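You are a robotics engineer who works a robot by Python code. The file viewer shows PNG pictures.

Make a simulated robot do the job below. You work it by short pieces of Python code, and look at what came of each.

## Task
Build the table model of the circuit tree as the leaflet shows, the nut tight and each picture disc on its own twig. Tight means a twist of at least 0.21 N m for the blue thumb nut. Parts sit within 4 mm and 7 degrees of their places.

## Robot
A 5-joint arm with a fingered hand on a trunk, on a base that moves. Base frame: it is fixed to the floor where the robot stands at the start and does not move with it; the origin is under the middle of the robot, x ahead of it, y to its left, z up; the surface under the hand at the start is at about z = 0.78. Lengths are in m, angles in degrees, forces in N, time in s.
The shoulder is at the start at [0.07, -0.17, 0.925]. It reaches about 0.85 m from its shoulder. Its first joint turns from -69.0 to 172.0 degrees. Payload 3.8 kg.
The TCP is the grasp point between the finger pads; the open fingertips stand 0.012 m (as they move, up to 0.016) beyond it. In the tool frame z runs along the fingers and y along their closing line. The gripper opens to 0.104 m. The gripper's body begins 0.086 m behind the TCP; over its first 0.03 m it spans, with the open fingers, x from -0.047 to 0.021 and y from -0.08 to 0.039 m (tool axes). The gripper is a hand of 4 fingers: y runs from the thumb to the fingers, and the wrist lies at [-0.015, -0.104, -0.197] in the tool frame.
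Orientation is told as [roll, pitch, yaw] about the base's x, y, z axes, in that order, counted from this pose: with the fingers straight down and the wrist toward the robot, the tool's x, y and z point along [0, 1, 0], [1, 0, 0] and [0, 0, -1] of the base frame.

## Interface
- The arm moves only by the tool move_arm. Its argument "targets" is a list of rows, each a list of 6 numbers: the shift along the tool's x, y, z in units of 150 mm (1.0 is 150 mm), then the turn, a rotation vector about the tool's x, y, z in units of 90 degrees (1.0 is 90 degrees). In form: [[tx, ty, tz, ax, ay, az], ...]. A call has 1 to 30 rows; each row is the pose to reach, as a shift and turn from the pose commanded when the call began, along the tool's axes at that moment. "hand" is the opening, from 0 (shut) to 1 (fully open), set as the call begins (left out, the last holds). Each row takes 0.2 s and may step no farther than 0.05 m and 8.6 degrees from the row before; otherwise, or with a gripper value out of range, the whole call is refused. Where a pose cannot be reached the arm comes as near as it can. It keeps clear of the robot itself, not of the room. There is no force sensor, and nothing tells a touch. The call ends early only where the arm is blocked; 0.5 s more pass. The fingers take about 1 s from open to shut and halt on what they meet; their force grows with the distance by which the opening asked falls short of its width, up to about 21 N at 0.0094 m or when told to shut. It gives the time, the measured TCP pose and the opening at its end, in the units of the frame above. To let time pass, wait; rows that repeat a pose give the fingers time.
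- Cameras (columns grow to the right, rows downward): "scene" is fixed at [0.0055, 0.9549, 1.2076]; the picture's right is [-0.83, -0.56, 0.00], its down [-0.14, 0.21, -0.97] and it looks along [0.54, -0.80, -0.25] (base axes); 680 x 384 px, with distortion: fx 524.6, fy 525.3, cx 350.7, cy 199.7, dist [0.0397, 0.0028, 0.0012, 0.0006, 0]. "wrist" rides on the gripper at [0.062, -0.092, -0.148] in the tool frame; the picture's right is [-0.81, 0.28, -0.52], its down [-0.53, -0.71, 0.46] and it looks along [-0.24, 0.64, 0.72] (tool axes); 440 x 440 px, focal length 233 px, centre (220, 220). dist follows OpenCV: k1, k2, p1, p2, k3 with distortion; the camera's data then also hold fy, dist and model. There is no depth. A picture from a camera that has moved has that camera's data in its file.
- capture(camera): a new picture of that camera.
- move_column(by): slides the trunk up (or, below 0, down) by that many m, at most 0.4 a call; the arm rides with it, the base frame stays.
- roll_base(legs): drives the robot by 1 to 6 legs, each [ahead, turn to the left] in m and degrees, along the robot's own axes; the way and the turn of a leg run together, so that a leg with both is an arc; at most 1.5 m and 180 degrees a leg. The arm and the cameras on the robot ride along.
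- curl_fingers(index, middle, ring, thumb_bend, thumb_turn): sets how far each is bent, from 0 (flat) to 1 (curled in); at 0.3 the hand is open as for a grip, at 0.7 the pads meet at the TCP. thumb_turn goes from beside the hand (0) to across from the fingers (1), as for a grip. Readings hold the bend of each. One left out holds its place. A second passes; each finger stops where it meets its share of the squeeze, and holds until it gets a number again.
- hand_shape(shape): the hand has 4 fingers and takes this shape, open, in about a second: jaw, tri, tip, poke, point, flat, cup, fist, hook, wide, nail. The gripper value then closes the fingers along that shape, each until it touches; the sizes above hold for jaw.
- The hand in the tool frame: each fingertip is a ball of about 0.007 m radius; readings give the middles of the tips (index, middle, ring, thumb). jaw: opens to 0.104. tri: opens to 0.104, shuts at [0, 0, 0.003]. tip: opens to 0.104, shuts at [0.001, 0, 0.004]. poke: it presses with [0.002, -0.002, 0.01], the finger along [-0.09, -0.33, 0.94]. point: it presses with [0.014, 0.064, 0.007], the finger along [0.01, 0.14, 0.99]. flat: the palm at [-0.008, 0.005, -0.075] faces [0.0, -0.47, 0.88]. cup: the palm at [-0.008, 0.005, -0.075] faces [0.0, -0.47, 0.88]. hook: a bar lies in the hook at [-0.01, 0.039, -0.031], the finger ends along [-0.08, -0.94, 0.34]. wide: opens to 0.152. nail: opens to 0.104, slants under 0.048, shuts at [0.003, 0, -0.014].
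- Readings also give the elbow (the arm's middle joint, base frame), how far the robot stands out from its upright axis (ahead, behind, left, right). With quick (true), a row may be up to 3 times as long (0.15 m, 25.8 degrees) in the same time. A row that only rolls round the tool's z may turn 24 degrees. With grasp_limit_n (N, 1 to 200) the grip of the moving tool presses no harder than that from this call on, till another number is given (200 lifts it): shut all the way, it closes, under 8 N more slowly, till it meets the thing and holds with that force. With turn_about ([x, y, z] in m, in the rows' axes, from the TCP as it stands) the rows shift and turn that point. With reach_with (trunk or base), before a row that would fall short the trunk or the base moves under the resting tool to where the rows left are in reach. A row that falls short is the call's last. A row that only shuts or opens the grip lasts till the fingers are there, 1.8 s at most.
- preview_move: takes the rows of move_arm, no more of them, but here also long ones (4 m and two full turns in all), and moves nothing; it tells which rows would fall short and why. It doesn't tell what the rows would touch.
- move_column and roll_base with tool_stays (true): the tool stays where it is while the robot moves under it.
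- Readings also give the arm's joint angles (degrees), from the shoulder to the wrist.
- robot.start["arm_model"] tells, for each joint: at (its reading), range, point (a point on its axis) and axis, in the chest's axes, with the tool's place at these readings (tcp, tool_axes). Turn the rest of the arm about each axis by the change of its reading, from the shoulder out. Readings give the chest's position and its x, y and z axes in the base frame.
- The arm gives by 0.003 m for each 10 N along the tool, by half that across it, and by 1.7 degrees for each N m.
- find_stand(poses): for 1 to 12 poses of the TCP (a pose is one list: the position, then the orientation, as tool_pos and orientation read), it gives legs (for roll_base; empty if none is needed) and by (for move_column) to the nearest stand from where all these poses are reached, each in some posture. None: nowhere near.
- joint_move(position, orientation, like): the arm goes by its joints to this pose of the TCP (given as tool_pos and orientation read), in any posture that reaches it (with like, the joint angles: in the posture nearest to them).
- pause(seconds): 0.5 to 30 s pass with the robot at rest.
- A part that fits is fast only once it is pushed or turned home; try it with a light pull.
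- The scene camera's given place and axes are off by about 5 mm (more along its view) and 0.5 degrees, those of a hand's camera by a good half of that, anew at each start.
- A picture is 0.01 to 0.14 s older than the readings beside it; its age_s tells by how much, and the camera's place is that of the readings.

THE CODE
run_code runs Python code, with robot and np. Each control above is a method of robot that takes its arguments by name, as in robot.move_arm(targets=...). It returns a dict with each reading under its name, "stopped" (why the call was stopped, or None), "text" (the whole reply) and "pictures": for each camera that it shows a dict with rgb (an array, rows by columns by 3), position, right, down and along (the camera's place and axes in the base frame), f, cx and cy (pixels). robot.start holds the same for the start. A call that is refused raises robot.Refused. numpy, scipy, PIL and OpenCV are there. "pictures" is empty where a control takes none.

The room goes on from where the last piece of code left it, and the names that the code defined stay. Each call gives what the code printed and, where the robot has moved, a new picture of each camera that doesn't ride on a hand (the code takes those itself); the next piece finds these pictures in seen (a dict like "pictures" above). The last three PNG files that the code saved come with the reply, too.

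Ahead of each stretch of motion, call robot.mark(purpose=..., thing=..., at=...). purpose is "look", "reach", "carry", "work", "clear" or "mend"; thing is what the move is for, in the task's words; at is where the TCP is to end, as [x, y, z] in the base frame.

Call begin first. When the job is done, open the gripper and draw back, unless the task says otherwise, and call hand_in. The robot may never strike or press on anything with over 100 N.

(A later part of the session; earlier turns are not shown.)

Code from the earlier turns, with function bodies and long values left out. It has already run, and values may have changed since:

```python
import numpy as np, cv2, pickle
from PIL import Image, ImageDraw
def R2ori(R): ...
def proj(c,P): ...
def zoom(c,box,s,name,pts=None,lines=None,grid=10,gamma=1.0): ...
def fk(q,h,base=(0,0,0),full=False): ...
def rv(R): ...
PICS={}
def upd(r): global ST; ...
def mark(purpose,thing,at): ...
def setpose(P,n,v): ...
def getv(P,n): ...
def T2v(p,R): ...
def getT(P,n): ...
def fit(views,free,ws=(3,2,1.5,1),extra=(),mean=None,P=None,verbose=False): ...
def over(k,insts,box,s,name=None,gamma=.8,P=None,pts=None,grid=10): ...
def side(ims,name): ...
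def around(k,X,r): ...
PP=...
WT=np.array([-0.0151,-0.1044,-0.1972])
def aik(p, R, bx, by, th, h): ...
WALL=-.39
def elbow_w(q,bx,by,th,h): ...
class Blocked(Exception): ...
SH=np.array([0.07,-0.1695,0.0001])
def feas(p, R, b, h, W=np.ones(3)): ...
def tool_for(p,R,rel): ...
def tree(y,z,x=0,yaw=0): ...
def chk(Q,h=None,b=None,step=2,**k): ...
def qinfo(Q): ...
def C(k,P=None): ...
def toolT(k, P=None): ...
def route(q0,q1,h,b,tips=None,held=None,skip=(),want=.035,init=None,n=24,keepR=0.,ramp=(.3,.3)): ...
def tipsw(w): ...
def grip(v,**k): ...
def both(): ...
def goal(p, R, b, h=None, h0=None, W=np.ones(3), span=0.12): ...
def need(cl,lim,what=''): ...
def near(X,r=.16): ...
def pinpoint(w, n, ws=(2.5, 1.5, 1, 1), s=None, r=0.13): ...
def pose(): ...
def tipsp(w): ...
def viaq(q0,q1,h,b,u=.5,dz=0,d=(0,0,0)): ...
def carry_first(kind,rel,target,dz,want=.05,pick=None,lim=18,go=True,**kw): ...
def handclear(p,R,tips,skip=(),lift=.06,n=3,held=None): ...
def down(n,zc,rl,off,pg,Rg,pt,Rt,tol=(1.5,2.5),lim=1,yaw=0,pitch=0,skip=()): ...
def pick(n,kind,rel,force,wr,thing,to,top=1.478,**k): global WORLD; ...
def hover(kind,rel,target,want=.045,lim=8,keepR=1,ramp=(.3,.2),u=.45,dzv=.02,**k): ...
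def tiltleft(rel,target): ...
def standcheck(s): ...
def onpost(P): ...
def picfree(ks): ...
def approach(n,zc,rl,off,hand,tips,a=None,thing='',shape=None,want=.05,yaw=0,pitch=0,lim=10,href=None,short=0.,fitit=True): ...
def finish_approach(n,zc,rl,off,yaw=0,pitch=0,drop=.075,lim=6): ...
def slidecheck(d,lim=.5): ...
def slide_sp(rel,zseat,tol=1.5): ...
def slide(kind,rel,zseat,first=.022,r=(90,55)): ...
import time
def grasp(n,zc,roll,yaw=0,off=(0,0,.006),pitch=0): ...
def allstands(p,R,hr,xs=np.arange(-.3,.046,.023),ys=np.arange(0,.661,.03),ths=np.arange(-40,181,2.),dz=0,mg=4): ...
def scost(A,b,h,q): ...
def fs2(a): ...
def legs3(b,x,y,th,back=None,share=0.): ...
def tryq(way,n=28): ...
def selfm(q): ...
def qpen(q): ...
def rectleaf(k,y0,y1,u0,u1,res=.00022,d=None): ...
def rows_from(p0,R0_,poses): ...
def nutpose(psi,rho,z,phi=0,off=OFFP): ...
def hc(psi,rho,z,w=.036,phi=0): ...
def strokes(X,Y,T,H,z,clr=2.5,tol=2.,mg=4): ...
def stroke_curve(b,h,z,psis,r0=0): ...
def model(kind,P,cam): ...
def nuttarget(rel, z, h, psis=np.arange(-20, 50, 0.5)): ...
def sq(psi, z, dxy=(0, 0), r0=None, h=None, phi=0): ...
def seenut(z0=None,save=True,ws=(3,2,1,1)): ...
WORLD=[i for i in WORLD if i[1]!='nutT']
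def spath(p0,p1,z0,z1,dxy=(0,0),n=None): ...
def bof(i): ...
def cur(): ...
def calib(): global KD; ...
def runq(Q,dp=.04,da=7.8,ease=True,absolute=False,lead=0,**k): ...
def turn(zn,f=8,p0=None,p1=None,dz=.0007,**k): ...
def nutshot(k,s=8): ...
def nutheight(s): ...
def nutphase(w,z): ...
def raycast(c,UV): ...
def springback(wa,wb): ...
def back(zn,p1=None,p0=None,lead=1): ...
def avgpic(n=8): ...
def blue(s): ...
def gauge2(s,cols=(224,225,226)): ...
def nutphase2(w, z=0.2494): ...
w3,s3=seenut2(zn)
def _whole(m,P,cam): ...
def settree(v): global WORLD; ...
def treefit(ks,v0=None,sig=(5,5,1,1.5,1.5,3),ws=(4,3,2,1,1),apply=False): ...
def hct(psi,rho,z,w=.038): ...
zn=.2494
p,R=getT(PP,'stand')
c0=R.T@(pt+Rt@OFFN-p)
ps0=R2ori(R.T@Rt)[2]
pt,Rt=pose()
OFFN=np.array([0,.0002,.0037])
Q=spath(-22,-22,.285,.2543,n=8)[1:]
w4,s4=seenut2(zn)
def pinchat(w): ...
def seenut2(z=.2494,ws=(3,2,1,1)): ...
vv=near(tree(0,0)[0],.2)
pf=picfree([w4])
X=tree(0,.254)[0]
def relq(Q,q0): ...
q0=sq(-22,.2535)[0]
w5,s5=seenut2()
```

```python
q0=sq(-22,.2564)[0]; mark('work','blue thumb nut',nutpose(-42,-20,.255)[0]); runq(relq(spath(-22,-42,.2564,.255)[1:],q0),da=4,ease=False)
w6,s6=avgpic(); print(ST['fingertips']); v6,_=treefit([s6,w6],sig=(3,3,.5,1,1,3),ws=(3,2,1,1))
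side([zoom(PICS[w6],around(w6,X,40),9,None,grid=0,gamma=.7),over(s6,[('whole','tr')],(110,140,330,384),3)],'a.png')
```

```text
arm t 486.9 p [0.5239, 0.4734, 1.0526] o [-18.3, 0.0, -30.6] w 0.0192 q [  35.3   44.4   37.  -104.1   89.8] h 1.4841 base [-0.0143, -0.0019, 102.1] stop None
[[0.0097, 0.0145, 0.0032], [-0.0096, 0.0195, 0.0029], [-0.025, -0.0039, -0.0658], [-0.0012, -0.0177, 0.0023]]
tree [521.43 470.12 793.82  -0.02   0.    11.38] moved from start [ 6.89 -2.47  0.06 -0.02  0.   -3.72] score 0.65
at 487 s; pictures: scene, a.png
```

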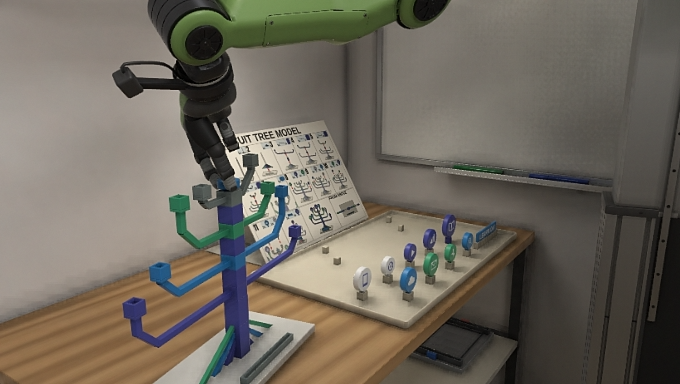

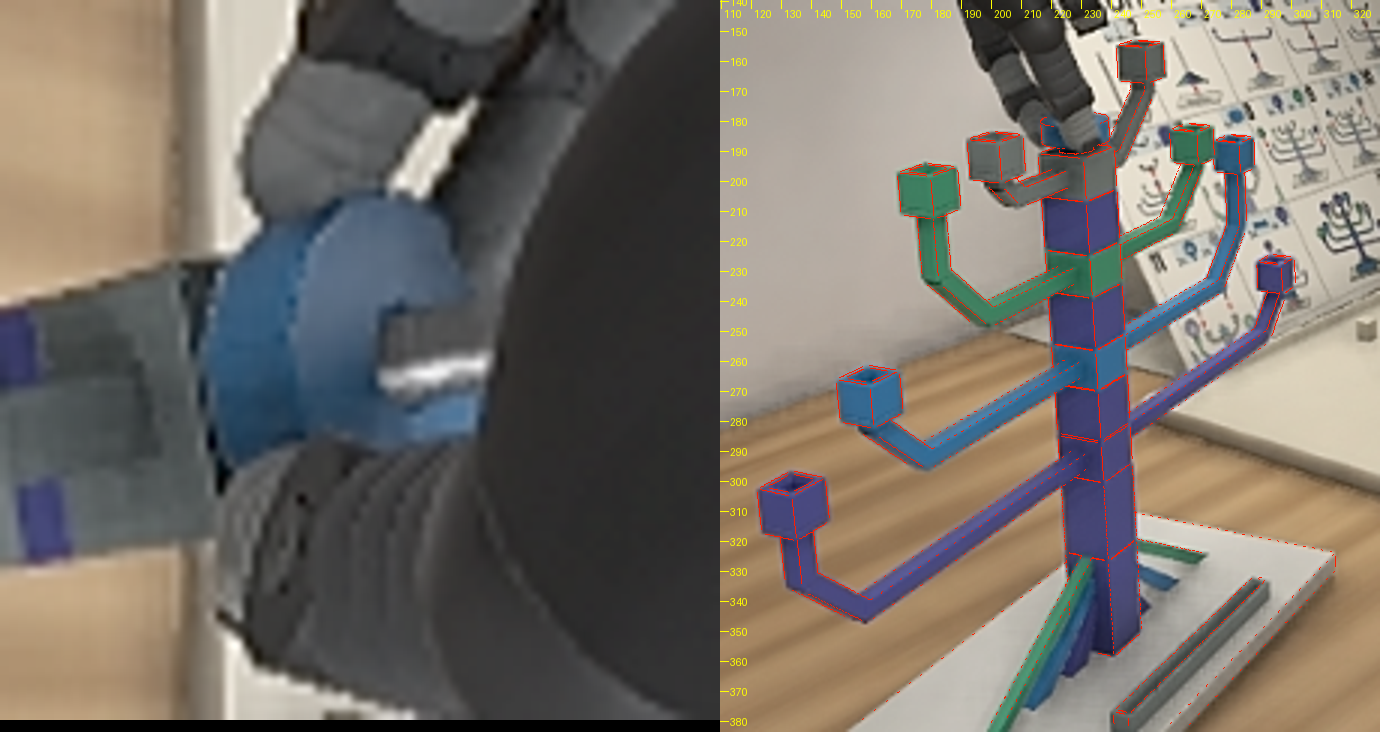

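```python
grip(.39); w7,s7=seenut2(); springback(w6,w7)
for k in(w5,w6): 
    pf=picfree([k]); fit({k:near(X,.2)},pf,ws=(3,2,1,1),mean={a:0 for a in pf}); print(k,end=' '); pinchat(k); print('  phase',nutphase(k,.2494),nutphase2(k))
def topview(k,s=16,r=.02):
    c=C(k); p,R=tree(0,.2494+PP['nut.h']/1000); g=np.arange(-r,r,.001/s); U,V=np.meshgrid(-g,-g); X=p+np.stack([V,U,0*U],-1).reshape(-1,3)@R.T; uv=proj(c,X).reshape(*U.shape,2).astype(np.float32)
    im=cv2.remap(c['rgb'],uv[...,0],uv[...,1],cv2.INTER_LANCZOS4); im=Image.fromarray((255*np.clip(im/170.,0,1)**.8).astype(np.uint8)); d=ImageDraw.Draw(im); n=len(g)/2
    for a in range(0,360,30): t=np.radians(a+18); d.line([(n-np.sin(t)*16.2*s,n-np.cos(t)*16.2*s),(n-np.sin(t)*19*s,n-np.cos(t)*19*s)],fill=(255,0,0))
    return im
side([topview(k,12) for k in(w3,w4,w7)],'a.png')
```

```text
arm t 488.4 p [0.5211, 0.4716, 1.0528] o [-18.5, 0.1, -30.8] w 0.042 q [  35.3   44.3   36.9 -104.2   90. ] h 1.4838 base [-0.0143, -0.002, 102.0] stop None
   tips [[0.0084, 0.0272, 0.0045], [-0.0095, 0.027, 0.0043], [0.0001, -0.0285, 0.0031]]
pinch at [ -0.5   0.3 255.3] [-18.52   0.02 -42.01] tips r [27.5 27.8 29.3] z [251.8 257.7 255.8]
phase (np.float64(16.6), np.float64(0.11)) (11, 1.07)
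hand moved mm [-1.8  -1.96 -0.42] deg [-0.174  0.135 -0.339] +-0.007 n 200 res 0.23 -> twist 0.20 N m
W128 pinch at [  0.4   0.1 256.3] [-22.76   0.04 -21.9 ] tips r [19.4 19.3 18.6] z [252.8 260.9 256.7]
  phase (np.float64(20.5), np.float64(0.11)) (17, 1.17)
W129 pinch at [  1.6   2.1 256. ] [-18.26  -0.01 -41.74] tips r [18.5 20.1 18.2] z [253.4 259.7 257.7]
  phase (np.float64(12.5), np.float64(0.1)) (14, 1.3)
at 488 s; pictures: scene, a.png
```

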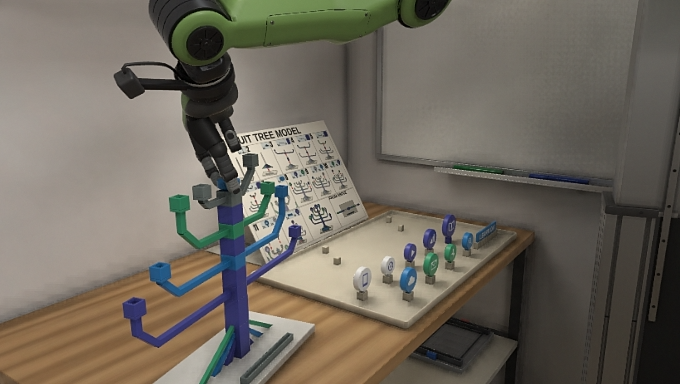

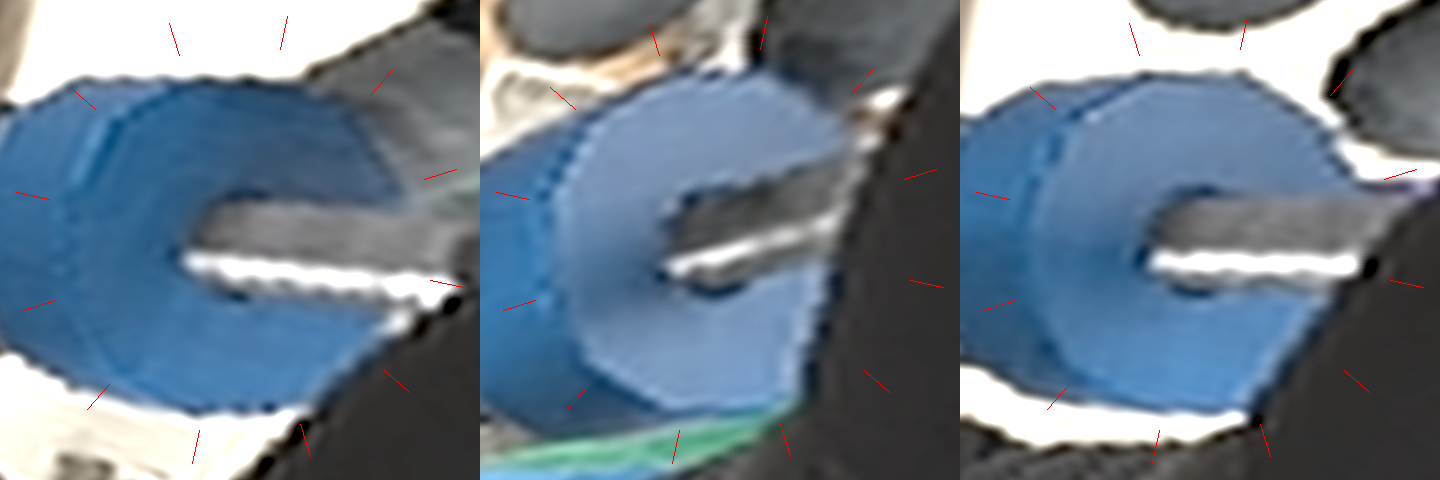

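```python
SOCK={'mail':('purple','L',90.47,1),'play':('purple','R',90.47,-1),'search':('blue','L',135.62,1),'phone':('blue','R',135.62,-1),'chart':('green','L',180.5,1),'person':('green','R',180.5,-1),'clock':('gray','R',225.3,1),'cloud':('gray','L',225.3,-1)}
def socket(d):
    k,sd,z,sg=SOCK[d]; return sg*PP[k+sd+'.y2']/1000,(z+PP[k+sd+'.z'])/1000
def discseat(d):
    if d=='book': return 0,.2591+(PP['foot.h']+PP['d_book.r']-1.5)/1000
    y,z=socket(d); return y,z+PP['d_'+d+'.r']/1000+.001
ORDER=['mail','play','search','phone','chart','person','clock','cloud','book']
OFFD=np.array([0,0,.0037]); ZD=.003
W0=list(WORLD); RH=np.arange(-40,41,5); OKR={}
for d in ORDER:
    y,z=discseat(d); c1=[];c2=[]
    for r in RH:
        pg,Rg,rel=grasp(d+'0',ZD,r,off=OFFD); c=handclear(pg,Rg,tipsw(.028),skip=[d+'0'],n=1); c1.append(c[0][1] if c else 30)
        pp_,Rp_=tool_for(*tree(y,z),rel); c=handclear(pp_,Rp_,tipsw(.024),n=1); c2.append(c[0][1] if c else 30)
    OKR[d]=(np.array(c1),np.array(c2)); print('%-7s'%d,round(y*1000),round(z*1000),'\n  pick ',np.round(c1).astype(int),'\n  place',np.round(c2).astype(int))
    WORLD=[i for i in WORLD if i[1]!=d+'0']; setpose(PP,d+'T',T2v(*tree(y,z))); WORLD.append(('d_'+d,d+'T'))
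WORLD=W0; print(RH)
```

```text
mail    181 187 
  pick  [13 15 17 19 20 21 22 22 23 22 22 21 20 19 18 16 14] 
  place [ 14  15  16  16  17  18  18  19  19  19  17   9   0  -9 -14 -18 -18]
play    -181 158 
  pick  [14 14 15 15 16 17 18 18 19 18 18 17 16 15 15 14 14] 
  place [-11  -3   2   4   7  10  15  16  16  16  15  14  14  13  12  12  11]
search  139 208 
  pick  [10 10 11 13 14 16 18 19 20 19 18 16 14 13 11 10 10] 
  place [ 11  12  12  13  12   9   6   2  -1  -5  -9  -8  -8 -10  -9 -10 -13]
phone   -139 242 
  pick  [17 18 18 19 20 21 21 22 23 22 21 21 20 19 19 18 17] 
  place [15 15 16 16 17 18 19 20 20 20 19 18 17 17 16 15 15]
chart   97 282 
  pick  [17 18 18 19 20 20 21 22 23 22 21 20 20 19 18 18 11] 
  place [15 16 16 17 18 18 19 20 21 20 19 18 18 17 16 16 15]
person  -97 253 
  pick  [14 14 15 16 16 17 18 19 19 19 18 17 16 16 15 15 14] 
  place [11 12 12 13 13 13 12 12 12 12 11 11 10  8  5  3  0]
clock   55 282 
  pick  [14 14 15 16 16 17 18 19 19 19 18 17 16 16 15 15 14] 
  place [11 11 11 10 10 10 10 10 10 10 10 10 10 11 11 11 11]
cloud   -55 307 
  pick  [18 18 19 19 20 21 22 22 23 22 22 21 20 20 19 18 18] 
  place [15 15 16 16 17 18 19 20 20 20 19 18 17 17 16 15 15]
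book    0 303 
  pick  [30 30 30 30 30 30 30 30 30 30 30 30 30 30 30 15  1] 
  place [ 22  22  21  21  21  20  20  18  15  12  10   7   4   0  -3  -5 -10]
[-40 -35 -30 -25 -20 -15 -10  -5   0   5  10  15  20  25  30  35  40]
at 488 s; pictures: none, as the robot has not moved
```

```python
GX,GY,GT=[v.ravel() for v in np.meshgrid(np.arange(-.26,.041,.03),np.arange(0,.58,.03),np.arange(0,121,3.),indexing='ij')]
def gridstands(p,R,hr,dz=0,mg=6):
    Wp=p+R@WT; t=np.radians(GT); d=np.hypot(Wp[0]-GX-SH[0]*np.cos(t)+SH[1]*np.sin(t),Wp[1]-GY-SH[0]*np.sin(t)-SH[1]*np.cos(t)); idx=np.nonzero(d<.6)[0]
    hs=np.linspace(hr[0],hr[1],9); q,e,m=aik(p,R,GX[idx,None],GY[idx,None],GT[idx,None],hs[None]); dh=hs[1]-hs[0]
    i,j=np.nonzero((e[:,1:]*e[:,:-1]<=0)&(m[:,1:]>-5)&(m[:,:-1]>-5)); h=hs[j]+dh*e[i,j]/(e[i,j]-e[i,j+1]); idx=idx[i]
    X,Y,T=GX[idx],GY[idx],GT[idx]; q,e,m=aik(p,R,X,Y,T,h); E=elbow_w(q,X,Y,T,h)
    k=(m>mg)&(E[:,1]>WALL+.14)&((E[:,2]+dz>.98)|(E[:,0]<.24))&(selfm(q)>2)&(np.abs(e)<.5)
    return np.c_[idx,np.zeros((len(X),2)),X,Y,T,h,q][k]
SETS={}; t0=time.time()
for d in ORDER:
    y,z=discseat(d); row=[]
    for i,r in enumerate(RH):
        if min(OKR[d][0][i],OKR[d][1][i])<6 or abs(r)>35: continue
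        pg,Rg,rel=grasp(d+'0',ZD,r,off=OFFD); pp_,Rp_=tool_for(*tree(y,z),rel)
        A=gridstands(pg,Rg,(1.18,1.42)); B=gridstands(pp_,Rp_,(1.2,1.45)); SETS[d,r]=(A,B); row.append('%d:%d/%d/%d'%(r,len(A),len(B),len(set(A[:,0])&set(B[:,0]))))
    print(d,' '.join(row))
print(time.time()-t0)
```

```text
mail -35:1501/244/6 -30:1463/259/6 -25:1301/272/9 -20:1157/313/20 -15:1033/330/38 -10:938/336/38 -5:846/360/38 0:753/362/31 5:666/342/28 10:644/339/19 15:591/323/14
play -20:1292/692/145 -15:1128/557/113 -10:1001/427/78 -5:882/333/62 0:799/262/42 5:679/206/22 10:611/179/8 15:598/153/3 20:552/142/1 25:562/163/1 30:602/229/3 35:610/276/3
search -35:1291/224/0 -30:1186/236/0 -25:1017/251/0 -20:878/262/0 -15:705/291/0 -10:632/291/0
phone -35:1543/371/342 -30:1556/341/308 -25:1543/305/270 -20:1487/274/226 -15:1312/235/176 -10:1194/214/142 -5:1091/160/103 0:1016/134/71 5:950/102/35 10:877/58/15 15:824/55/13 20:744/40/5 25:702/26/2 30:717/21/1 35:722/23/1
chart -35:1640/122/3 -30:1469/116/1 -25:1263/123/1 -20:1062/143/7 -15:890/147/17 -10:712/156/19 -5:632/170/32 0:526/156/29 5:455/160/26 10:451/141/19 15:420/129/15 20:413/98/5 25:429/86/5 30:428/71/6 35:413/60/6
person -35:1499/280/58 -30:1399/269/46 -25:1229/256/29 -20:1093/251/21 -15:957/233/15 -10:876/198/15 -5:749/168/13 0:662/131/6 5:573/105/5 10:528/79/2 15:538/67/3 20:527/36/1 25:531/33/1
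clock -35:1757/117/14 -30:1749/135/11 -25:1609/133/3 -20:1403/147/3 -15:1245/159/5 -10:1132/169/6 -5:1029/174/7 0:956/164/12 5:853/151/9 10:783/126/5 15:726/120/3 20:675/91/4 25:669/72/4 30:686/46/2 35:725/44/4
cloud -35:1331/143/66 -30:1371/145/62 -25:1356/145/42 -20:1248/145/33 -15:1114/166/31 -10:1029/150/24 -5:929/140/22 0:842/123/26 5:779/103/23 10:702/81/21 15:661/62/10 20:633/39/4 25:623/32/0 30:680/28/4 35:750/14/0
book -35:1256/116/1 -30:1041/120/0 -25:811/140/2 -20:650/140/12 -15:489/148/10 -10:428/159/25 -5:366/149/27 0:332/138/31 5:305/137/26 10:311/95/15 15:299/81/10
16.282935857772827
at 488 s; pictures: none, as the robot has not moved
```

```python
def wrap(t): return (t+180)%360-180
def tcost(S,A):
    dx=A[None,:,3]-S[:,None,3]; dy=A[None,:,4]-S[:,None,4]; L=np.hypot(dx,dy); a=np.degrees(np.arctan2(dy,dx)); t0=S[:,None,5]; t1=A[None,:,5]
    tn=np.minimum(np.abs(wrap(a-t0))+np.abs(wrap(t1-a)),np.abs(wrap(a+180-t0))+np.abs(wrap(t1-a-180))); mv=L>.021; tn=np.where(mv,tn,np.abs(t1-t0))
    c=np.where(mv|(tn>1.6),2.+tn/25+L/.12+mv*(.5+(tn>np.abs(t1-t0)+8)*1.5),0)
    return c+np.abs(A[None,:,7:]-S[:,None,7:]).max(2)/45+np.abs(A[None,:,6]-S[:,None,6])*6
def spen(A): return qpen(A[:,7:].copy())*1.5+np.maximum(0,A[:,3]-.02)*20+np.maximum(0,40-A[:,9])*.05
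def dp(order,S0,N=120):
    S=S0[None]; cost=np.zeros(1); paths=[[]]
    for d in order:
        out=[]
        for (dd,r),(A,B) in SETS.items():
            if dd!=d or not len(A) or not len(B): continue
            c=cost[:,None]+tcost(S,A); i=c.argmin(0); ca=c.min(0)+spen(A)+abs(r)*.015; same=np.isin(A[:,0],B[:,0]); keep=np.argsort(ca-same*3)[:400]; A2,ca,i=A[keep],ca[keep],i[keep]
            c=ca[:,None]+tcost(A2,B); j=c.argmin(0); cb=c.min(0)+spen(B)
            out+=[(cb[k],B[k],paths[i[j[k]]]+[(d,r,A2[j[k]],B[k])]) for k in np.argsort(cb)[:N]]
        out.sort(key=lambda t:t[0]); sel=[]; seen_={}
        for o in out:
            key=o[1][0]
            if key not in seen_: seen_[key]=1; sel.append(o)
            if len(sel)>=N*2: break
        cost=np.array([o[0] for o in sel]); S=np.array([o[1] for o in sel]); paths=[o[2] for o in sel]
    return cost[0],paths[0]
q,h,b=cur(); S0=np.r_[0,0,0,b,h,q]; t0=time.time(); RES=[]
for order in(['mail','play','phone','search','chart','person','clock','cloud','book'],['play','mail','search','phone','person','chart','clock','cloud','book'],['play','mail','search','phone','chart','person','cloud','clock','book']):
    c,p=dp(order,S0); RES.append((c,p)); print(round(c,1))
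    for d,r,a,b_ in p: print('  %-6s %3d'%(d,r),fs2(a),'->',fs2(b_))
print(time.time()-t0)
```

```text
61.3
  mail   -20 (-0.02 0.00 99) h1.41 q[-52, 35, 106, -85, 116] -> (-0.08 0.36 81) h1.43 q[1, 41, 95, -98, 62]
  play   -20 (-0.08 0.36 33) h1.42 q[-22, 45, 75, -38, 51] -> (-0.08 0.36 33) h1.34 q[10, 30, 106, -88, 17]
  phone  -15 (-0.08 0.36 33) h1.32 q[-14, 38, 106, -72, 45] -> (-0.08 0.36 33) h1.41 q[14, 26, 108, -91, 17]
  search -10 (-0.08 0.36 33) h1.42 q[-40, 54, 59, -3, 72] -> (-0.20 0.27 72) h1.39 q[30, 38, 69, -83, 43]
  chart  -10 (-0.20 0.27 66) h1.37 q[-52, 57, 41, 2, 108] -> (-0.20 0.27 66) h1.42 q[33, 36, 76, -89, 37]
  person -35 (-0.20 0.27 66) h1.40 q[-50, 52, 70, -48, 88] -> (-0.20 0.27 66) h1.43 q[11, 50, 80, -89, 33]
  clock  -35 (-0.20 0.27 66) h1.41 q[-20, 47, 57, -55, 65] -> (-0.20 0.18 90) h1.40 q[24, 56, 60, -95, 37]
  cloud   -5 (-0.20 0.18 54) h1.42 q[-15, 38, 83, -54, 68] -> (-0.20 0.18 54) h1.44 q[38, 28, 73, -83, 29]
  book   -35 (-0.20 0.18 54) h1.41 q[-21, 51, 45, -33, 58] -> (-0.20 0.18 84) h1.44 q[21, 54, 67, -95, 36]
62.3
  play   -20 (-0.02 0.00 81) h1.39 q[-44, 43, 104, -81, 101] -> (-0.02 0.00 81) h1.41 q[2, 41, 92, -96, 60]
  mail   -35 (-0.02 0.00 96) h1.41 q[-40, 32, 100, -100, 98] -> (-0.08 0.18 105) h1.38 q[19, 51, 58, -101, 54]
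  search -10 (-0.08 0.18 30) h1.38 q[-38, 51, 99, -42, 67] -> (-0.08 0.18 84) h1.37 q[23, 40, 85, -100, 56]
  phone    5 (-0.08 0.18 36) h1.30 q[-3, 22, 108, -74, 46] -> (-0.08 0.18 36) h1.39 q[26, 11, 99, -89, 25]
  person  10 (-0.08 0.18 36) h1.40 q[-40, 47, 94, -26, 81] -> (-0.08 0.18 36) h1.34 q[32, 7, 101, -96, 26]
  chart   35 (-0.08 0.18 36) h1.34 q[-41, 60, 72, 18, 109] -> (-0.08 0.18 36) h1.36 q[36, -10, 85, -73, 39]
  clock    5 (-0.20 0.12 27) h1.39 q[22, 14, 59, -46, 30] -> (-0.20 0.12 66) h1.44 q[45, 28, 54, -70, 42]
  cloud  -10 (-0.20 0.12 66) h1.42 q[-19, 41, 82, -61, 78] -> (-0.20 0.12 66) h1.43 q[38, 37, 68, -85, 34]
  book     0 (-0.20 0.12 66) h1.40 q[-45, 54, 37, 9, 107] -> (-0.20 0.12 66) h1.24 q[61, 35, 69, -102, 28]
61.3
  play   -20 (-0.08 0.36 33) h1.42 q[-22, 45, 75, -38, 51] -> (-0.08 0.36 33) h1.34 q[10, 30, 106, -88, 17]
  mail    15 (-0.08 0.36 33) h1.40 q[-44, 55, 82, -4, 90] -> (-0.08 0.36 51) h1.37 q[17, 14, 102, -82, 45]
  search -10 (-0.20 0.24 48) h1.38 q[-50, 63, 68, -16, 97] -> (-0.20 0.24 75) h1.37 q[33, 39, 66, -84, 43]
  phone  -30 (-0.20 0.24 60) h1.34 q[-7, 46, 79, -77, 55] -> (-0.20 0.24 60) h1.39 q[19, 46, 82, -90, 27]
  chart    0 (-0.20 0.24 60) h1.37 q[-50, 61, 47, 5, 110] -> (-0.20 0.24 60) h1.38 q[42, 28, 74, -88, 35]
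  person -25 (-0.20 0.24 60) h1.41 q[-44, 52, 72, -43, 86] -> (-0.20 0.24 60) h1.38 q[24, 43, 82, -92, 27]
  cloud  -20 (-0.20 0.24 60) h1.40 q[-25, 45, 85, -63, 73] -> (-0.20 0.24 60) h1.41 q[30, 40, 83, -95, 27]
  clock  -30 (-0.20 0.24 60) h1.39 q[-14, 46, 66, -60, 61] -> (-0.20 0.15 90) h1.36 q[32, 57, 60, -97, 35]
  book   -10 (-0.20 0.15 69) h1.39 q[-50, 53, 38, 2, 106] -> (-0.20 0.15 69) h1.44 q[36, 38, 68, -85, 37]
26.080764532089233
at 488 s; pictures: none, as the robot has not moved
```

```python
GX,GY,GT=[v.ravel() for v in np.meshgrid(np.arange(-.29,.041,.03),np.arange(0,.49,.03),np.arange(15,106,2.5),indexing='ij')]
RH2=np.arange(-37.5,31,2.5); COV={}; t0=time.time()
for d in ORDER:
    y,z=discseat(d); pen=np.full(len(GX),99.); rr=np.zeros(len(GX))
    for r in RH2:
        if min(np.interp(r,RH,OKR[d][0]),np.interp(r,RH,OKR[d][1]))<6: continue
        pg,Rg,rel=grasp(d+'0',ZD,r,off=OFFD); pp_,Rp_=tool_for(*tree(y,z),rel)
        A=gridstands(pg,Rg,(1.18,1.425)); B=gridstands(pp_,Rp_,(1.2,1.455)); pa=np.full(len(GX),99.); pb=pa.copy(); ha=np.zeros(len(GX)); hb=ha.copy()
        pa[A[:,0].astype(int)]=spen(A); pb[B[:,0].astype(int)]=spen(B); ha[A[:,0].astype(int)]=A[:,6]; hb[B[:,0].astype(int)]=B[:,6]
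        c=pa+pb+np.abs(ha-hb)*4; up=c<pen; pen[up]=c[up]; rr[up]=r
    COV[d]=(pen,rr)
print(time.time()-t0)
M_=np.array([COV[d][0]<4 for d in ORDER]); n=M_.sum(0); tot=np.array([np.where(COV[d][0]<4,COV[d][0],0) for d in ORDER]).sum(0)
def desc(i): return '(%.2f %.2f %.1f) '%(GX[i],GY[i],GT[i])+' '.join('%s:%d/%.1f'%(d,COV[d][1][i],COV[d][0][i]) for d in ORDER if COV[d][0][i]<4)
for i in np.argsort(-n+tot*.05)[:12]: print(desc(i))
for need_ in(['mail','play'],['search','phone'],['chart','person'],['clock','cloud'],['chart','person','clock','cloud','book']):
    k=np.all([COV[d][0]<4 for d in need_],0); print(need_,k.sum())
    for i in np.nonzero(k)[0][np.argsort((-n+tot*.05)[k])][:4]: print('   ',desc(i))
```

```text
23.418091773986816
(-0.17 0.15 57.5) phone:-15/0.2 chart:15/0.1 person:-10/0.0 cloud:-5/0.0 book:2/0.1
(-0.17 0.15 55.0) phone:-12/0.2 chart:17/0.2 person:-7/0.1 cloud:-2/0.0 book:5/0.2
(-0.17 0.21 52.5) phone:-17/0.2 chart:12/0.2 person:-12/0.0 cloud:-7/0.0 book:0/0.3
(-0.14 0.24 50.0) play:-20/0.2 phone:-17/0.3 chart:12/0.0 cloud:-7/0.2 book:0/0.2
(-0.14 0.18 52.5) play:-17/0.4 phone:-12/0.3 chart:17/0.0 cloud:-2/0.2 book:5/0.1
(-0.11 0.33 42.5) play:-20/0.0 phone:-22/0.3 chart:10/0.0 cloud:-10/0.4 book:-2/0.5
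(-0.11 0.21 45.0) play:-12/0.3 phone:-7/0.4 chart:22/0.1 cloud:2/0.2 book:10/0.2
(-0.11 0.27 42.5) play:-17/0.3 phone:-12/0.4 chart:17/0.0 cloud:-2/0.3 book:5/0.3
(-0.14 0.24 47.5) play:-20/0.4 phone:-15/0.3 chart:15/0.2 cloud:-5/0.2 book:2/0.3
(-0.08 0.33 32.5) play:-17/0.5 phone:-10/0.4 person:-5/0.0 cloud:0/0.1 book:7/0.7
(-0.17 0.06 57.5) phone:-2/0.4 chart:25/0.0 person:2/0.2 cloud:7/0.5 book:15/0.8
(-0.20 0.33 52.5) mail:10/0.1 phone:-35/0.1 chart:-2/1.7 person:-27/0.0 cloud:-22/0.2
['mail', 'play'] 0
['search', 'phone'] 0
['chart', 'person'] 59
    (-0.17 0.15 57.5) phone:-15/0.2 chart:15/0.1 person:-10/0.0 cloud:-5/0.0 book:2/0.1
    (-0.17 0.15 55.0) phone:-12/0.2 chart:17/0.2 person:-7/0.1 cloud:-2/0.0 book:5/0.2
    (-0.17 0.21 52.5) phone:-17/0.2 chart:12/0.2 person:-12/0.0 cloud:-7/0.0 book:0/0.3
    (-0.17 0.06 57.5) phone:-2/0.4 chart:25/0.0 person:2/0.2 cloud:7/0.5 book:15/0.8
['clock', 'cloud'] 42
    (-0.11 0.27 47.5) play:-17/0.0 phone:-17/0.4 clock:7/0.2 cloud:-7/1.5 book:0/0.2
    (-0.11 0.21 50.0) play:-12/0.0 phone:-12/0.4 clock:12/0.1 cloud:-2/2.3 book:5/0.1
    (-0.08 0.24 40.0) play:-10/0.3 phone:-5/0.4 clock:20/0.0 cloud:5/2.6 book:12/0.1
    (-0.11 0.30 47.5) play:-20/0.1 phone:-22/0.3 chart:10/0.1 clock:5/0.4 cloud:-12/3.5
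['chart', 'person', 'clock', 'cloud', 'book'] 0
at 488 s; pictures: none, as the robot has not moved
```

```python
X=getT(PP,'sign0')[0]+[0,0,.012]; lst=[]
for k in PICS:
    if k[0]!='W': continue
    c=C(k); d=(X-c['position'])@c['along']; u=proj(c,[X,X+[0,.05,0],X-[0,.05,0]])
    if d>.05 and (u>5).all() and (u<435).all() and PICS[k].get('mask') is not None: lst.append((round(float(d),3),k,int(sum(PICS[k]['mask'][int(a[1]),int(a[0])] for a in u))))
lst.sort(); print(lst)
ims=[]
for d,k,m in [l for l in lst if l[2]<=1][:3]:
    r=int(233*.085/d); ims.append(over(k,[('sign','sign0')],around(k,X,r),max(2,600//(2*r)),gamma=.7))
side(ims,'a.png'); w,s=avgpic(); over(s,[('sign','sign0')],around(s,X,(40,28)),16,'b.png',gamma=.7)
```

```text
[(0.154, 'W48', 1), (0.197, 'W49', 1), (0.198, 'W46', 1), (0.2, 'W47', 1), (0.21, 'W45', 1), (0.311, 'W32', 1), (0.326, 'W4', 3), (0.371, 'W70', 3), (0.371, 'W71', 3), (0.375, 'W31', 3), (0.38, 'W33', 3), (0.394, 'W69', 0), (0.401, 'W72', 1), (0.685, 'W127', 0), (0.686, 'W128', 0), (0.773, 'W120', 0), (0.775, 'W121', 0), (0.798, 'W129', 0), (0.799, 'W130', 0), (0.832, 'W126', 3), (0.837, 'W125', 3), (0.846, 'W105', 3), (0.846, 'W112', 3), (0.847, 'W113', 3), (0.848, 'W110', 3), (0.849, 'W109', 3), (0.849, 'W96', 3), (0.851, 'W92', 3)]
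at 488 s; pictures: a.png, b.png
```

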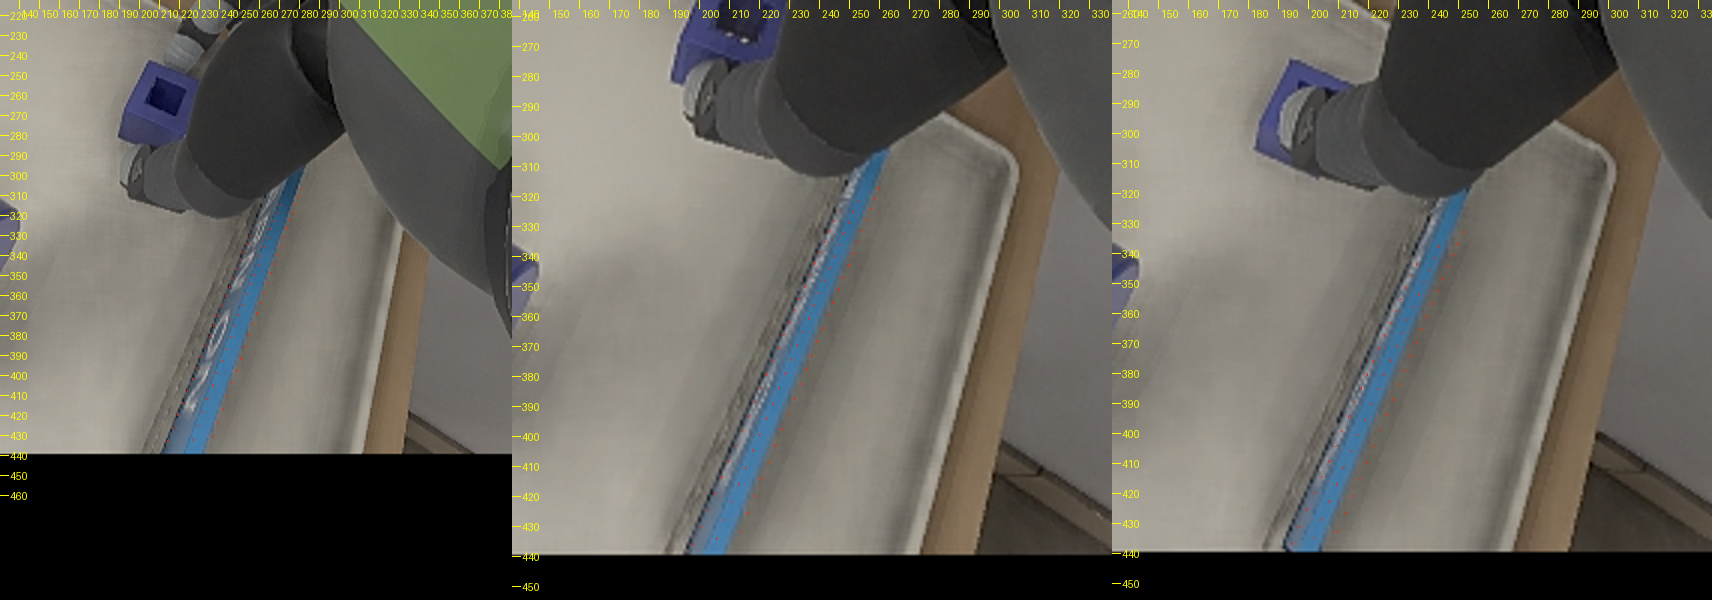

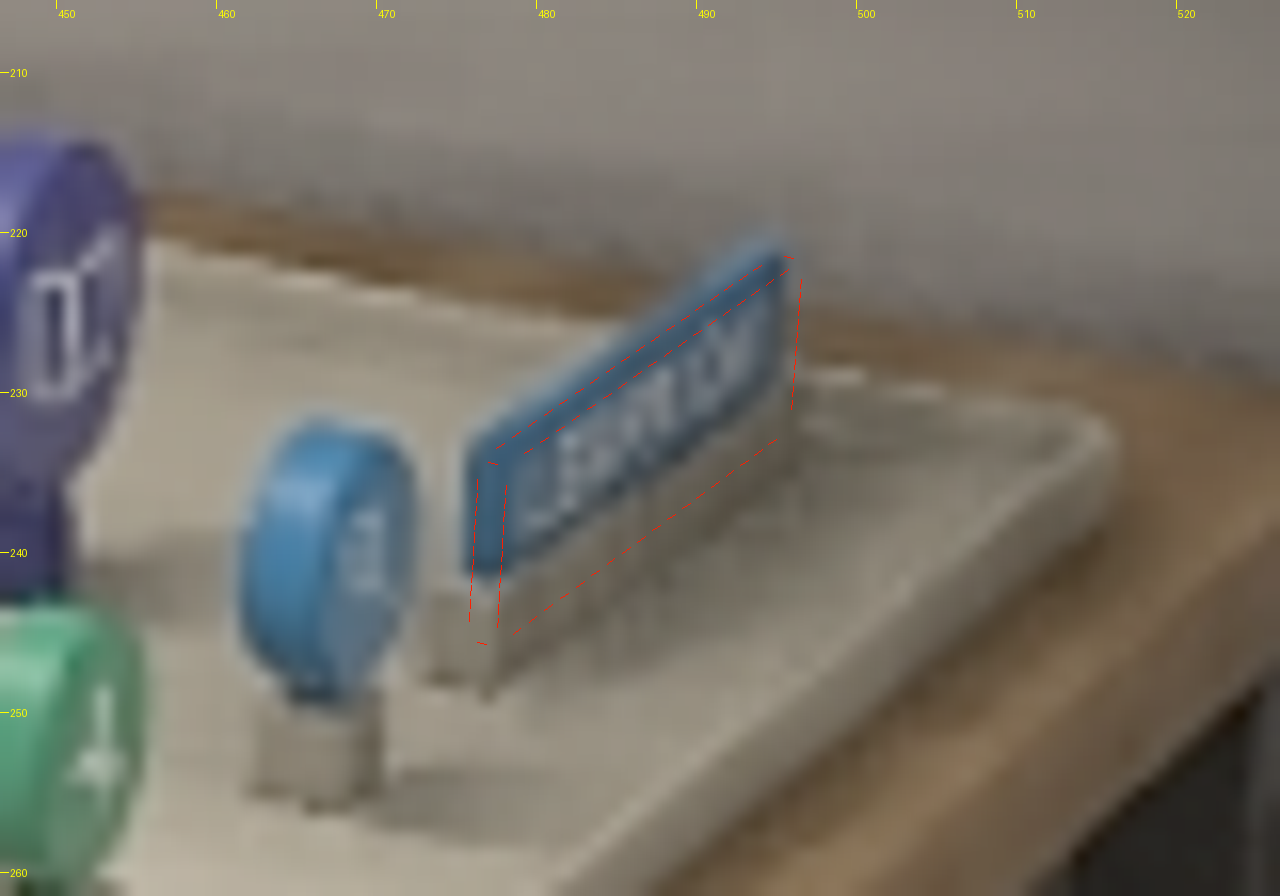

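```python
PP['sign.h']=33.; setpose(PP,'sign0',[399.5,-228,786.5,0,0,-1.2])
W0=list(WORLD); WORLD=[i for i in WORLD if not i[0].startswith('d_') or i[1]=='book0']+[('d_'+d,d+'T') for d in ORDER[:-1]]
for yo in(0,.02,-.02,.04,-.04):
  for nm,tp in(('tri',tipsw(.016)),('tip',tipsp(.016))):
    c1=[];c2=[]
    for r in RH[::2]:
        pg,Rg,rel=grasp('sign0',(0,yo,.025),r,off=OFFD); c=handclear(pg,Rg,tp,skip=['sign0'],n=1); c1.append(c[0][1] if c else 30)
        pp_,Rp_=tool_for(*tree(0,.002,x=-.0502),rel); c=handclear(pp_,Rp_,tp,n=1,lift=.02); c2.append(c[0][1] if c else 30)
        if r==0: nm2=c
    print(yo,nm,'pick',np.round(c1).astype(int),'place',np.round(c2).astype(int),nm2)
WORLD=W0
```

```text
0 tri pick [ 15  16  18  22  26  22  -2 -25 -44] place [ -9 -12 -12 -12 -11 -12 -12 -12  -9] [('middle-sTT', -11.3)]
0 tip pick [ 16  18  21  25  28  22  -2 -25 -44] place [ -3  -3  -6 -10 -12 -12 -12 -11  -6] [('index-sTT', -11.7)]
0.02 tri pick [ 14  14  14  14  15  17  17 -13 -41] place [  1   1  -1  -6 -12 -12 -12 -12 -12] [('middle-sTT', -11.5)]
0.02 tip pick [ 14  14  14  15  16  19  17 -13 -41] place [  4   2  -1  -4  -4  -4  -9 -12 -12] [('palm-sAT', -3.7)]
-0.02 tri pick [ 23  27  28  28  27   2 -22 -43 -47] place [-12 -12 -12 -12 -12  -6  -1   1   1] [('index-sTT', -11.6)]
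-0.02 tip pick [ 24  28  28  28  27   2 -22 -43 -47] place [-12 -12 -12 -12  -8  -2   1   1   1] [('index-sTT', -8.4)]
0.04 tri pick [ 14  14  14  14  14  14  14   5 -21] place [ 1  1  0  0 -4 -4 -7 -9 -9] [('palm-sAT', -3.7)]
0.04 tip pick [ 14  14  14  14  14  14  14   5 -21] place [ 4  2  1  1 -4 -4 -4 -4 -7] [('palm-sAT', -3.7)]
-0.04 tri pick [ 28  28  28  27   8 -16 -38 -51 -56] place [-9 -9 -7 -3  1  0  0  1  1] [('middle-purpleT', 0.8)]
-0.04 tip pick [ 28  28  28  27   8 -16 -38 -51 -56] place [-9 -9 -6 -3  1  0  1  1  1] [('index-purpleT', 0.8)]
at 488 s; pictures: none, as the robot has not moved
```

```python
W0=list(WORLD); WORLD=[i for i in WORLD if not i[0].startswith('d_') or i[1]=='book0']+[('d_'+d,d+'T') for d in ORDER[:-1]]
for yo,ph in((.035,-4),(.035,-7),(.045,-4),(.045,-7)):
    c2=[]
    for r in RH[:10]:
        pg,Rg,rel=grasp('sign0',(0,yo,.025),r,off=OFFD,pitch=ph); pp_,Rp_=tool_for(*tree(0,.002,x=-.0502),rel); c=handclear(pp_,Rp_,tipsw(.014),n=1,lift=.02); c2.append((round(c[0][1]),c[0][0][:9]))
    print(yo,ph,c2)
WORLD=W0
GX,GY,GT=[v.ravel() for v in np.meshgrid(np.arange(-.26,.041,.03),np.arange(0,.4,.03),np.arange(10,111,2.5),indexing='ij')]
SETS={}; t0=time.time()
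for d in ORDER+['sign']:
    for r in RH2:
        if d=='sign':
            if not -36<r<-14: continue
            pg,Rg,rel=grasp('sign0',(0,.04,.025),r,off=OFFD,pitch=-5); pp_,Rp_=tool_for(*tree(0,.002,x=-.0502),rel)
        else:
            if min(np.interp(r,RH,OKR[d][0]),np.interp(r,RH,OKR[d][1]))<6.5: continue
            pg,Rg,rel=grasp(d+'0',ZD,r,off=OFFD); pp_,Rp_=tool_for(*tree(*discseat(d)),rel)
        SETS[d,r]=(gridstands(pg,Rg,(1.18,1.42)),gridstands(pp_,Rp_,(1.15,1.45)))
print(time.time()-t0)
```

```text
0.035 -4 [(4, 'middle-pu'), (4, 'middle-pu'), (3, 'middle-pu'), (3, 'middle-pu'), (3, 'middle-pu'), (3, 'middle-pu'), (3, 'middle-pu'), (3, 'palm-sAT'), (3, 'palm-sAT'), (0, 'middle-sT')]
0.035 -7 [(6, 'middle-pu'), (5, 'middle-pu'), (5, 'middle-pu'), (5, 'middle-pu'), (5, 'middle-pu'), (5, 'middle-pu'), (5, 'middle-pu'), (5, 'middle-pu'), (4, 'middle-sT'), (1, 'middle-sT')]
0.045 -4 [(4, 'middle-pu'), (4, 'middle-pu'), (3, 'middle-pu'), (3, 'middle-pu'), (3, 'middle-pu'), (3, 'middle-pu'), (3, 'middle-pu'), (3, 'middle-pu'), (3, 'palm-sAT'), (2, 'palm-sAT')]
0.045 -7 [(6, 'middle-pu'), (5, 'middle-pu'), (5, 'middle-pu'), (5, 'middle-pu'), (5, 'middle-pu'), (5, 'middle-pu'), (5, 'middle-pu'), (5, 'middle-pu'), (5, 'index-pur'), (5, 'index-pur')]
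25.136531591415405
at 488 s; pictures: none, as the robot has not moved
```

```python
import itertools
def spotplan(x,y,order,S0):
    S=S0[None]; cost=np.zeros(1); paths=[[]]
    for d in order:
        out=[]
        for r,A,B in SP[d]:
            c=cost[:,None]+tcost(S,A); i=c.argmin(0); ca=c.min(0)+spen(A)+abs(r)*.015
            c=ca[:,None]+tcost(A,B); j=c.argmin(0); cb=c.min(0)+spen(B); out+=[(cb[k],B[k],paths[i[j[k]]]+[(d,r,A[j[k]],B[k])]) for k in range(len(B))]
        if not out: return 999,[]
        out.sort(key=lambda t:t[0]); out=out[:60]; cost=np.array([o[0] for o in out]); S=np.array([o[1] for o in out]); paths=[o[2] for o in out]
    return cost[0],paths[0]
def setspot(x,y):
    global SP
    SP={d:[] for d in ORDER+['sign']}
    for (d,r),(A,B) in SETS.items():
        a=A[(np.abs(A[:,3]-x)<.005)&(np.abs(A[:,4]-y)<.005)]; b=B[(np.abs(B[:,3]-x)<.005)&(np.abs(B[:,4]-y)<.005)]
        if len(a) and len(b): SP[d].append((r,a,b))
O1=['mail','play','search','phone','chart','person','clock','cloud','sign','book']; R_=[]; t0=time.time()
for x in np.arange(-.26,.041,.03):
    for y in np.arange(0,.4,.03):
        setspot(x,y); miss=[d for d in SP if not SP[d]]
        if len(miss)>1 or (miss and miss!=['sign']): continue
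        c,p=spotplan(x,y,[d for d in O1 if d not in miss],S0); R_.append((c+12*len(miss),x,y,miss,p))
R_.sort(key=lambda t:t[0]); print(time.time()-t0); print([(round(c,1),round(x,2),round(y,2),m) for c,x,y,m,p in R_[:14]])
best=(999,)
for c,x,y,m,p in R_[:4]:
    setspot(x,y)
    for fl in itertools.product((0,1),repeat=5):
        o=[d for i in range(5) for d in(O1[2*i+fl[i]],O1[2*i+1-fl[i]]) if d not in m]; c2,p2=spotplan(x,y,o,S0)
        if c2+12*len(m)<best[0]: best=(c2+12*len(m),p2)
print(best[0])
for d,r,a,b_ in best[1]: print('  %-6s %3d'%(d,r),fs2(a),'->',fs2(b_))
```

```text
13.248687744140625
[(np.float64(73.5), np.float64(-0.2), np.float64(0.24), []), (np.float64(73.6), np.float64(-0.17), np.float64(0.21), []), (np.float64(73.7), np.float64(-0.17), np.float64(0.27), []), (np.float64(74.7), np.float64(-0.17), np.float64(0.18), []), (np.float64(74.7), np.float64(-0.17), np.float64(0.15), []), (np.float64(75.3), np.float64(-0.17), np.float64(0.24), []), (np.float64(75.4), np.float64(-0.2), np.float64(0.27), []), (np.float64(75.5), np.float64(-0.2), np.float64(0.21), []), (np.float64(75.8), np.float64(-0.2), np.float64(0.18), []), (np.float64(76.1), np.float64(-0.2), np.float64(0.3), []), (np.float64(76.4), np.float64(-0.17), np.float64(0.12), []), (np.float64(76.5), np.float64(-0.2), np.float64(0.15), []), (np.float64(76.8), np.float64(-0.14), np.float64(0.18), []), (np.float64(76.8), np.float64(-0.14), np.float64(0.24), [])]
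70.7744987342117
  play   -20 (-0.20 0.24 40) h1.41 q[2, 39, 58, -43, 39] -> (-0.20 0.24 52) h1.42 q[20, 37, 66, -66, 28]
  mail    15 (-0.20 0.24 52) h1.42 q[-38, 52, 70, -7, 102] -> (-0.20 0.24 58) h1.40 q[43, 17, 49, -55, 44]
  phone  -20 (-0.20 0.24 58) h1.39 q[-5, 42, 71, -62, 57] -> (-0.20 0.24 52) h1.41 q[25, 37, 78, -82, 24]
  search -12 (-0.20 0.24 52) h1.42 q[-43, 54, 57, -13, 88] -> (-0.20 0.24 78) h1.38 q[31, 41, 64, -83, 44]
  chart  -10 (-0.20 0.24 70) h1.39 q[-50, 53, 39, 1, 107] -> (-0.20 0.24 70) h1.44 q[32, 37, 71, -86, 40]
  person -37 (-0.20 0.24 70) h1.41 q[-47, 49, 69, -52, 87] -> (-0.20 0.24 70) h1.41 q[12, 52, 79, -92, 33]
  cloud  -32 (-0.20 0.24 70) h1.41 q[-30, 46, 80, -71, 76] -> (-0.20 0.24 70) h1.44 q[18, 50, 80, -95, 32]
  clock    5 (-0.20 0.24 70) h1.40 q[-46, 56, 60, -12, 117] -> (-0.20 0.24 50) h1.44 q[40, 19, 69, -76, 32]
  book     5 (-0.20 0.24 50) h1.30 q[-51, 70, 38, 25, 114] -> (-0.20 0.24 42) h1.24 q[61, 16, 76, -101, 21]
  sign   -15 (-0.20 0.24 42) h1.41 q[-25, 51, 42, -4, 67] -> (-0.20 0.24 90) h1.41 q[-6, 44, 54, -54, 76]
at 488 s; pictures: none, as the robot has not moved
```

```python
q,h,b=cur(); calib()
for r in(-35,-30,-25,-20,-15,-10):
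    pg,Rg,rel=grasp('mail0',ZD,r,off=OFFD); qq,hh,m,er=goal(pg,Rg,b,h0=1.4); print(r,qq.round(),round(hh,3),round(m),round(er,2),'|',end=' ')
    for sp in((-.2,.24),(-.17,.21),(-.17,.27)):
        setspot(*sp); print([ (B[spen(B).argmin()][5:].round(2).tolist()[:2],spen(B).min().round(1)) for rr,A,B in SP['mail'] if rr==r],end=' ')
    print()
for sp in((-.2,.24),(-.17,.21),(-.17,.27),(-.14,.24)):
    for r in(-30,-20,-15):
        pg,Rg,rel=grasp('mail0',ZD,r,off=OFFD); pp_,Rp_=tool_for(*tree(*discseat('mail')),rel); B=allstands(pp_,Rp_,(1.2,1.46),xs=[sp[0]],ys=[sp[1]],ths=np.arange(60,125,1.))
        if len(B): print(sp,r,fs2(B[np.argmin(spen(B)+np.abs(B[:,6]-1.42)*3)]))
```

```text
-35 [-40.  29.  90. -92. 102.] 1.449 23 0.01 | [([97.5, 1.3], np.float64(0.0))] [([102.5, 1.36], np.float64(0.0))] [([95.0, 1.38], np.float64(0.0))] 
-30 [-44.  30.  94. -89. 107.] 1.445 22 0.02 | [([95.0, 1.34], np.float64(0.0))] [([97.5, 1.32], np.float64(0.0))] [([90.0, 1.33], np.float64(0.0))] 
-25 [-48.  31.  99. -86. 112.] 1.434 18 0.0 | [([92.5, 1.38], np.float64(0.0))] [([95.0, 1.36], np.float64(0.0))] [([87.5, 1.36], np.float64(0.0))] 
-20 [-54.  34. 105. -83. 119.] 1.416 12 0.01 | [([87.5, 1.34], np.float64(0.0))] [([90.0, 1.3], np.float64(0.0))] [([85.0, 1.39], np.float64(0.0))] 
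-15 [-61.  39. 113. -82. 128.] 1.387 5 0.01 | [([85.0, 1.38], np.float64(0.0))] [([87.5, 1.36], np.float64(0.0))] [([80.0, 1.34], np.float64(0.0))] 
-10 [-65.  41. 115. -78. 134.] 1.38 1 2.0 | [([80.0, 1.35], np.float64(0.0))] [([82.5, 1.26], np.float64(0.0))] [([77.5, 1.38], np.float64(0.0))] 
(-0.2, 0.24) -30 (-0.20 0.24 98) h1.40 q[25, 53, 40, -79, 47]
(-0.2, 0.24) -20 (-0.20 0.24 91) h1.42 q[27, 47, 46, -74, 50]
(-0.2, 0.24) -15 (-0.20 0.24 87) h1.42 q[28, 44, 49, -73, 50]
(-0.17, 0.21) -30 (-0.17 0.21 101) h1.40 q[24, 52, 41, -81, 50]
(-0.17, 0.21) -20 (-0.17 0.21 94) h1.42 q[26, 47, 48, -78, 53]
(-0.17, 0.21) -15 (-0.17 0.21 90) h1.42 q[27, 44, 51, -76, 53]
(-0.17, 0.27) -30 (-0.17 0.27 94) h1.43 q[17, 49, 55, -85, 52]
(-0.17, 0.27) -20 (-0.17 0.27 86) h1.41 q[21, 44, 64, -85, 51]
(-0.17, 0.27) -15 (-0.17 0.27 83) h1.42 q[21, 42, 65, -81, 52]
(-0.14, 0.24) -30 (-0.14 0.24 97) h1.43 q[17, 48, 56, -88, 54]
(-0.14, 0.24) -20 (-0.14 0.24 90) h1.42 q[19, 44, 64, -86, 55]
(-0.14, 0.24) -15 (-0.14 0.24 86) h1.41 q[21, 42, 68, -86, 55]
at 488 s; pictures: none, as the robot has not moved
```

```python
NAME={'mail':'green mail disc','play':'purple play disc','search':'blue search disc','phone':'white phone disc','chart':'purple chart disc','person':'green sprout disc','clock':'white clock disc','cloud':'blue cloud disc','book':'purple book disc','sign':'blue sign'}
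def liftq(dz,n=6,roll=True):
    # joints for lifting the hand straight up with the arm alone
    q,h,b=cur(); p,R=fk(q,h,b); q0=aik(p,R,*b,h)[0]; out=[]
    for t in np.linspace(0,1,n+1)[1:]: qq,R,m,er=feas(p+[0,0,dz*t],R,b,h); out.append(qq+q-q0)
    return out
def reach(d,r,pre=(),href=1.41,hand=.27,zc=None,pitch=0,want=.045,lim=8,minh=.04):
    zc=ZD if zc is None else zc; n=d+'0'; calib(); q,h,b=cur(); pg,Rg,rel=grasp(n,zc,r,off=OFFD,pitch=pitch); mark('reach',NAME[d],pg)
    qg,hs,m,er=goal(pg,Rg,b,h0=href); print('goal',qg.round(1),round(hs,3),'margin',round(m),'tilt left',round(er,2),'way down',round(h-hs,3))
    if h-hs<minh or er>1 or m<3: raise Blocked('poor goal')
    pre=list(pre); Q=route(pre[-1] if pre else q,qg,h,b,want=want,tips=tipsw(.03),ramp=(.2,.25))
    if pre: need(chk(pre,step=1,lim=.05),2,'lift')
    need(chk(Q,tips=tipsw(.03),lim=.06,step=1),lim,qinfo(Q)); runq(pre+Q,absolute=True,hand=hand)
    w,s=both(); vv=pinpoint(w,n); pg,Rg,rel=grasp(n,zc,r,off=OFFD,pitch=pitch); pt,Rt=toolT(w); print('to go',((pg-pt)*1000).round(1),np.degrees(rv(Rg@Rt.T)).round(1),'width',ST['width'])
    side([over(w,vv,around(w,pg,60),6),over(s,vv,around(s,pg+[0,0,.02],40),9)],'a.png')
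    return dict(d=d,n=n,r=r,zc=zc,pitch=pitch,pg=pg,Rg=Rg,pt=pt,Rt=Rt)
mark('clear','blue thumb nut',pose()[0]+[0,0,.04]); pre=liftq(.04); print(pre[-1].round())
G=reach('mail',-22,pre=pre)
```

```text
[  35.   46.   44. -112.   88.]
goal [-51.5  32.8 102.4 -84.3 116. ] 1.424 margin 15 tilt left 0.01 way down 0.059
lift [('middle-nutT', 5.7, '0/6'), ('index-nutT', 6.1, '0/6'), ('thumb-nutT', 8.9, '0/6'), ('index-grayT', 12.7, '0/6')]
margin [15.0, 56.0, 40.0, 3.0, 54.0] jump 4.7 [('middle-stand', 22.5, '0/60'), ('index-stand', 25.4, '0/60'), ('index-nutT', 34.3, '0/60'), ('thumb-grayT', 34.4, '0/60')]
arm t 492.6 p [0.4077, 0.0695, 0.8894] o [-21.9, 0.2, -1.4] w 0.0276 q [-51.5  32.9 102.1 -83.8 116. ] h 1.4838 base [-0.0143, -0.002, 102.0] stop None
mail0 [405.1  69.2 823.4   0.    0.   -0.7] pic [-0.07  0.62 -0.09 -0.   -0.02 -0.05]
to go [ -1.5   1.  -60.1] [-0.1 -0.   0.6] width 0.0276
at 493 s; pictures: scene, a.png
```

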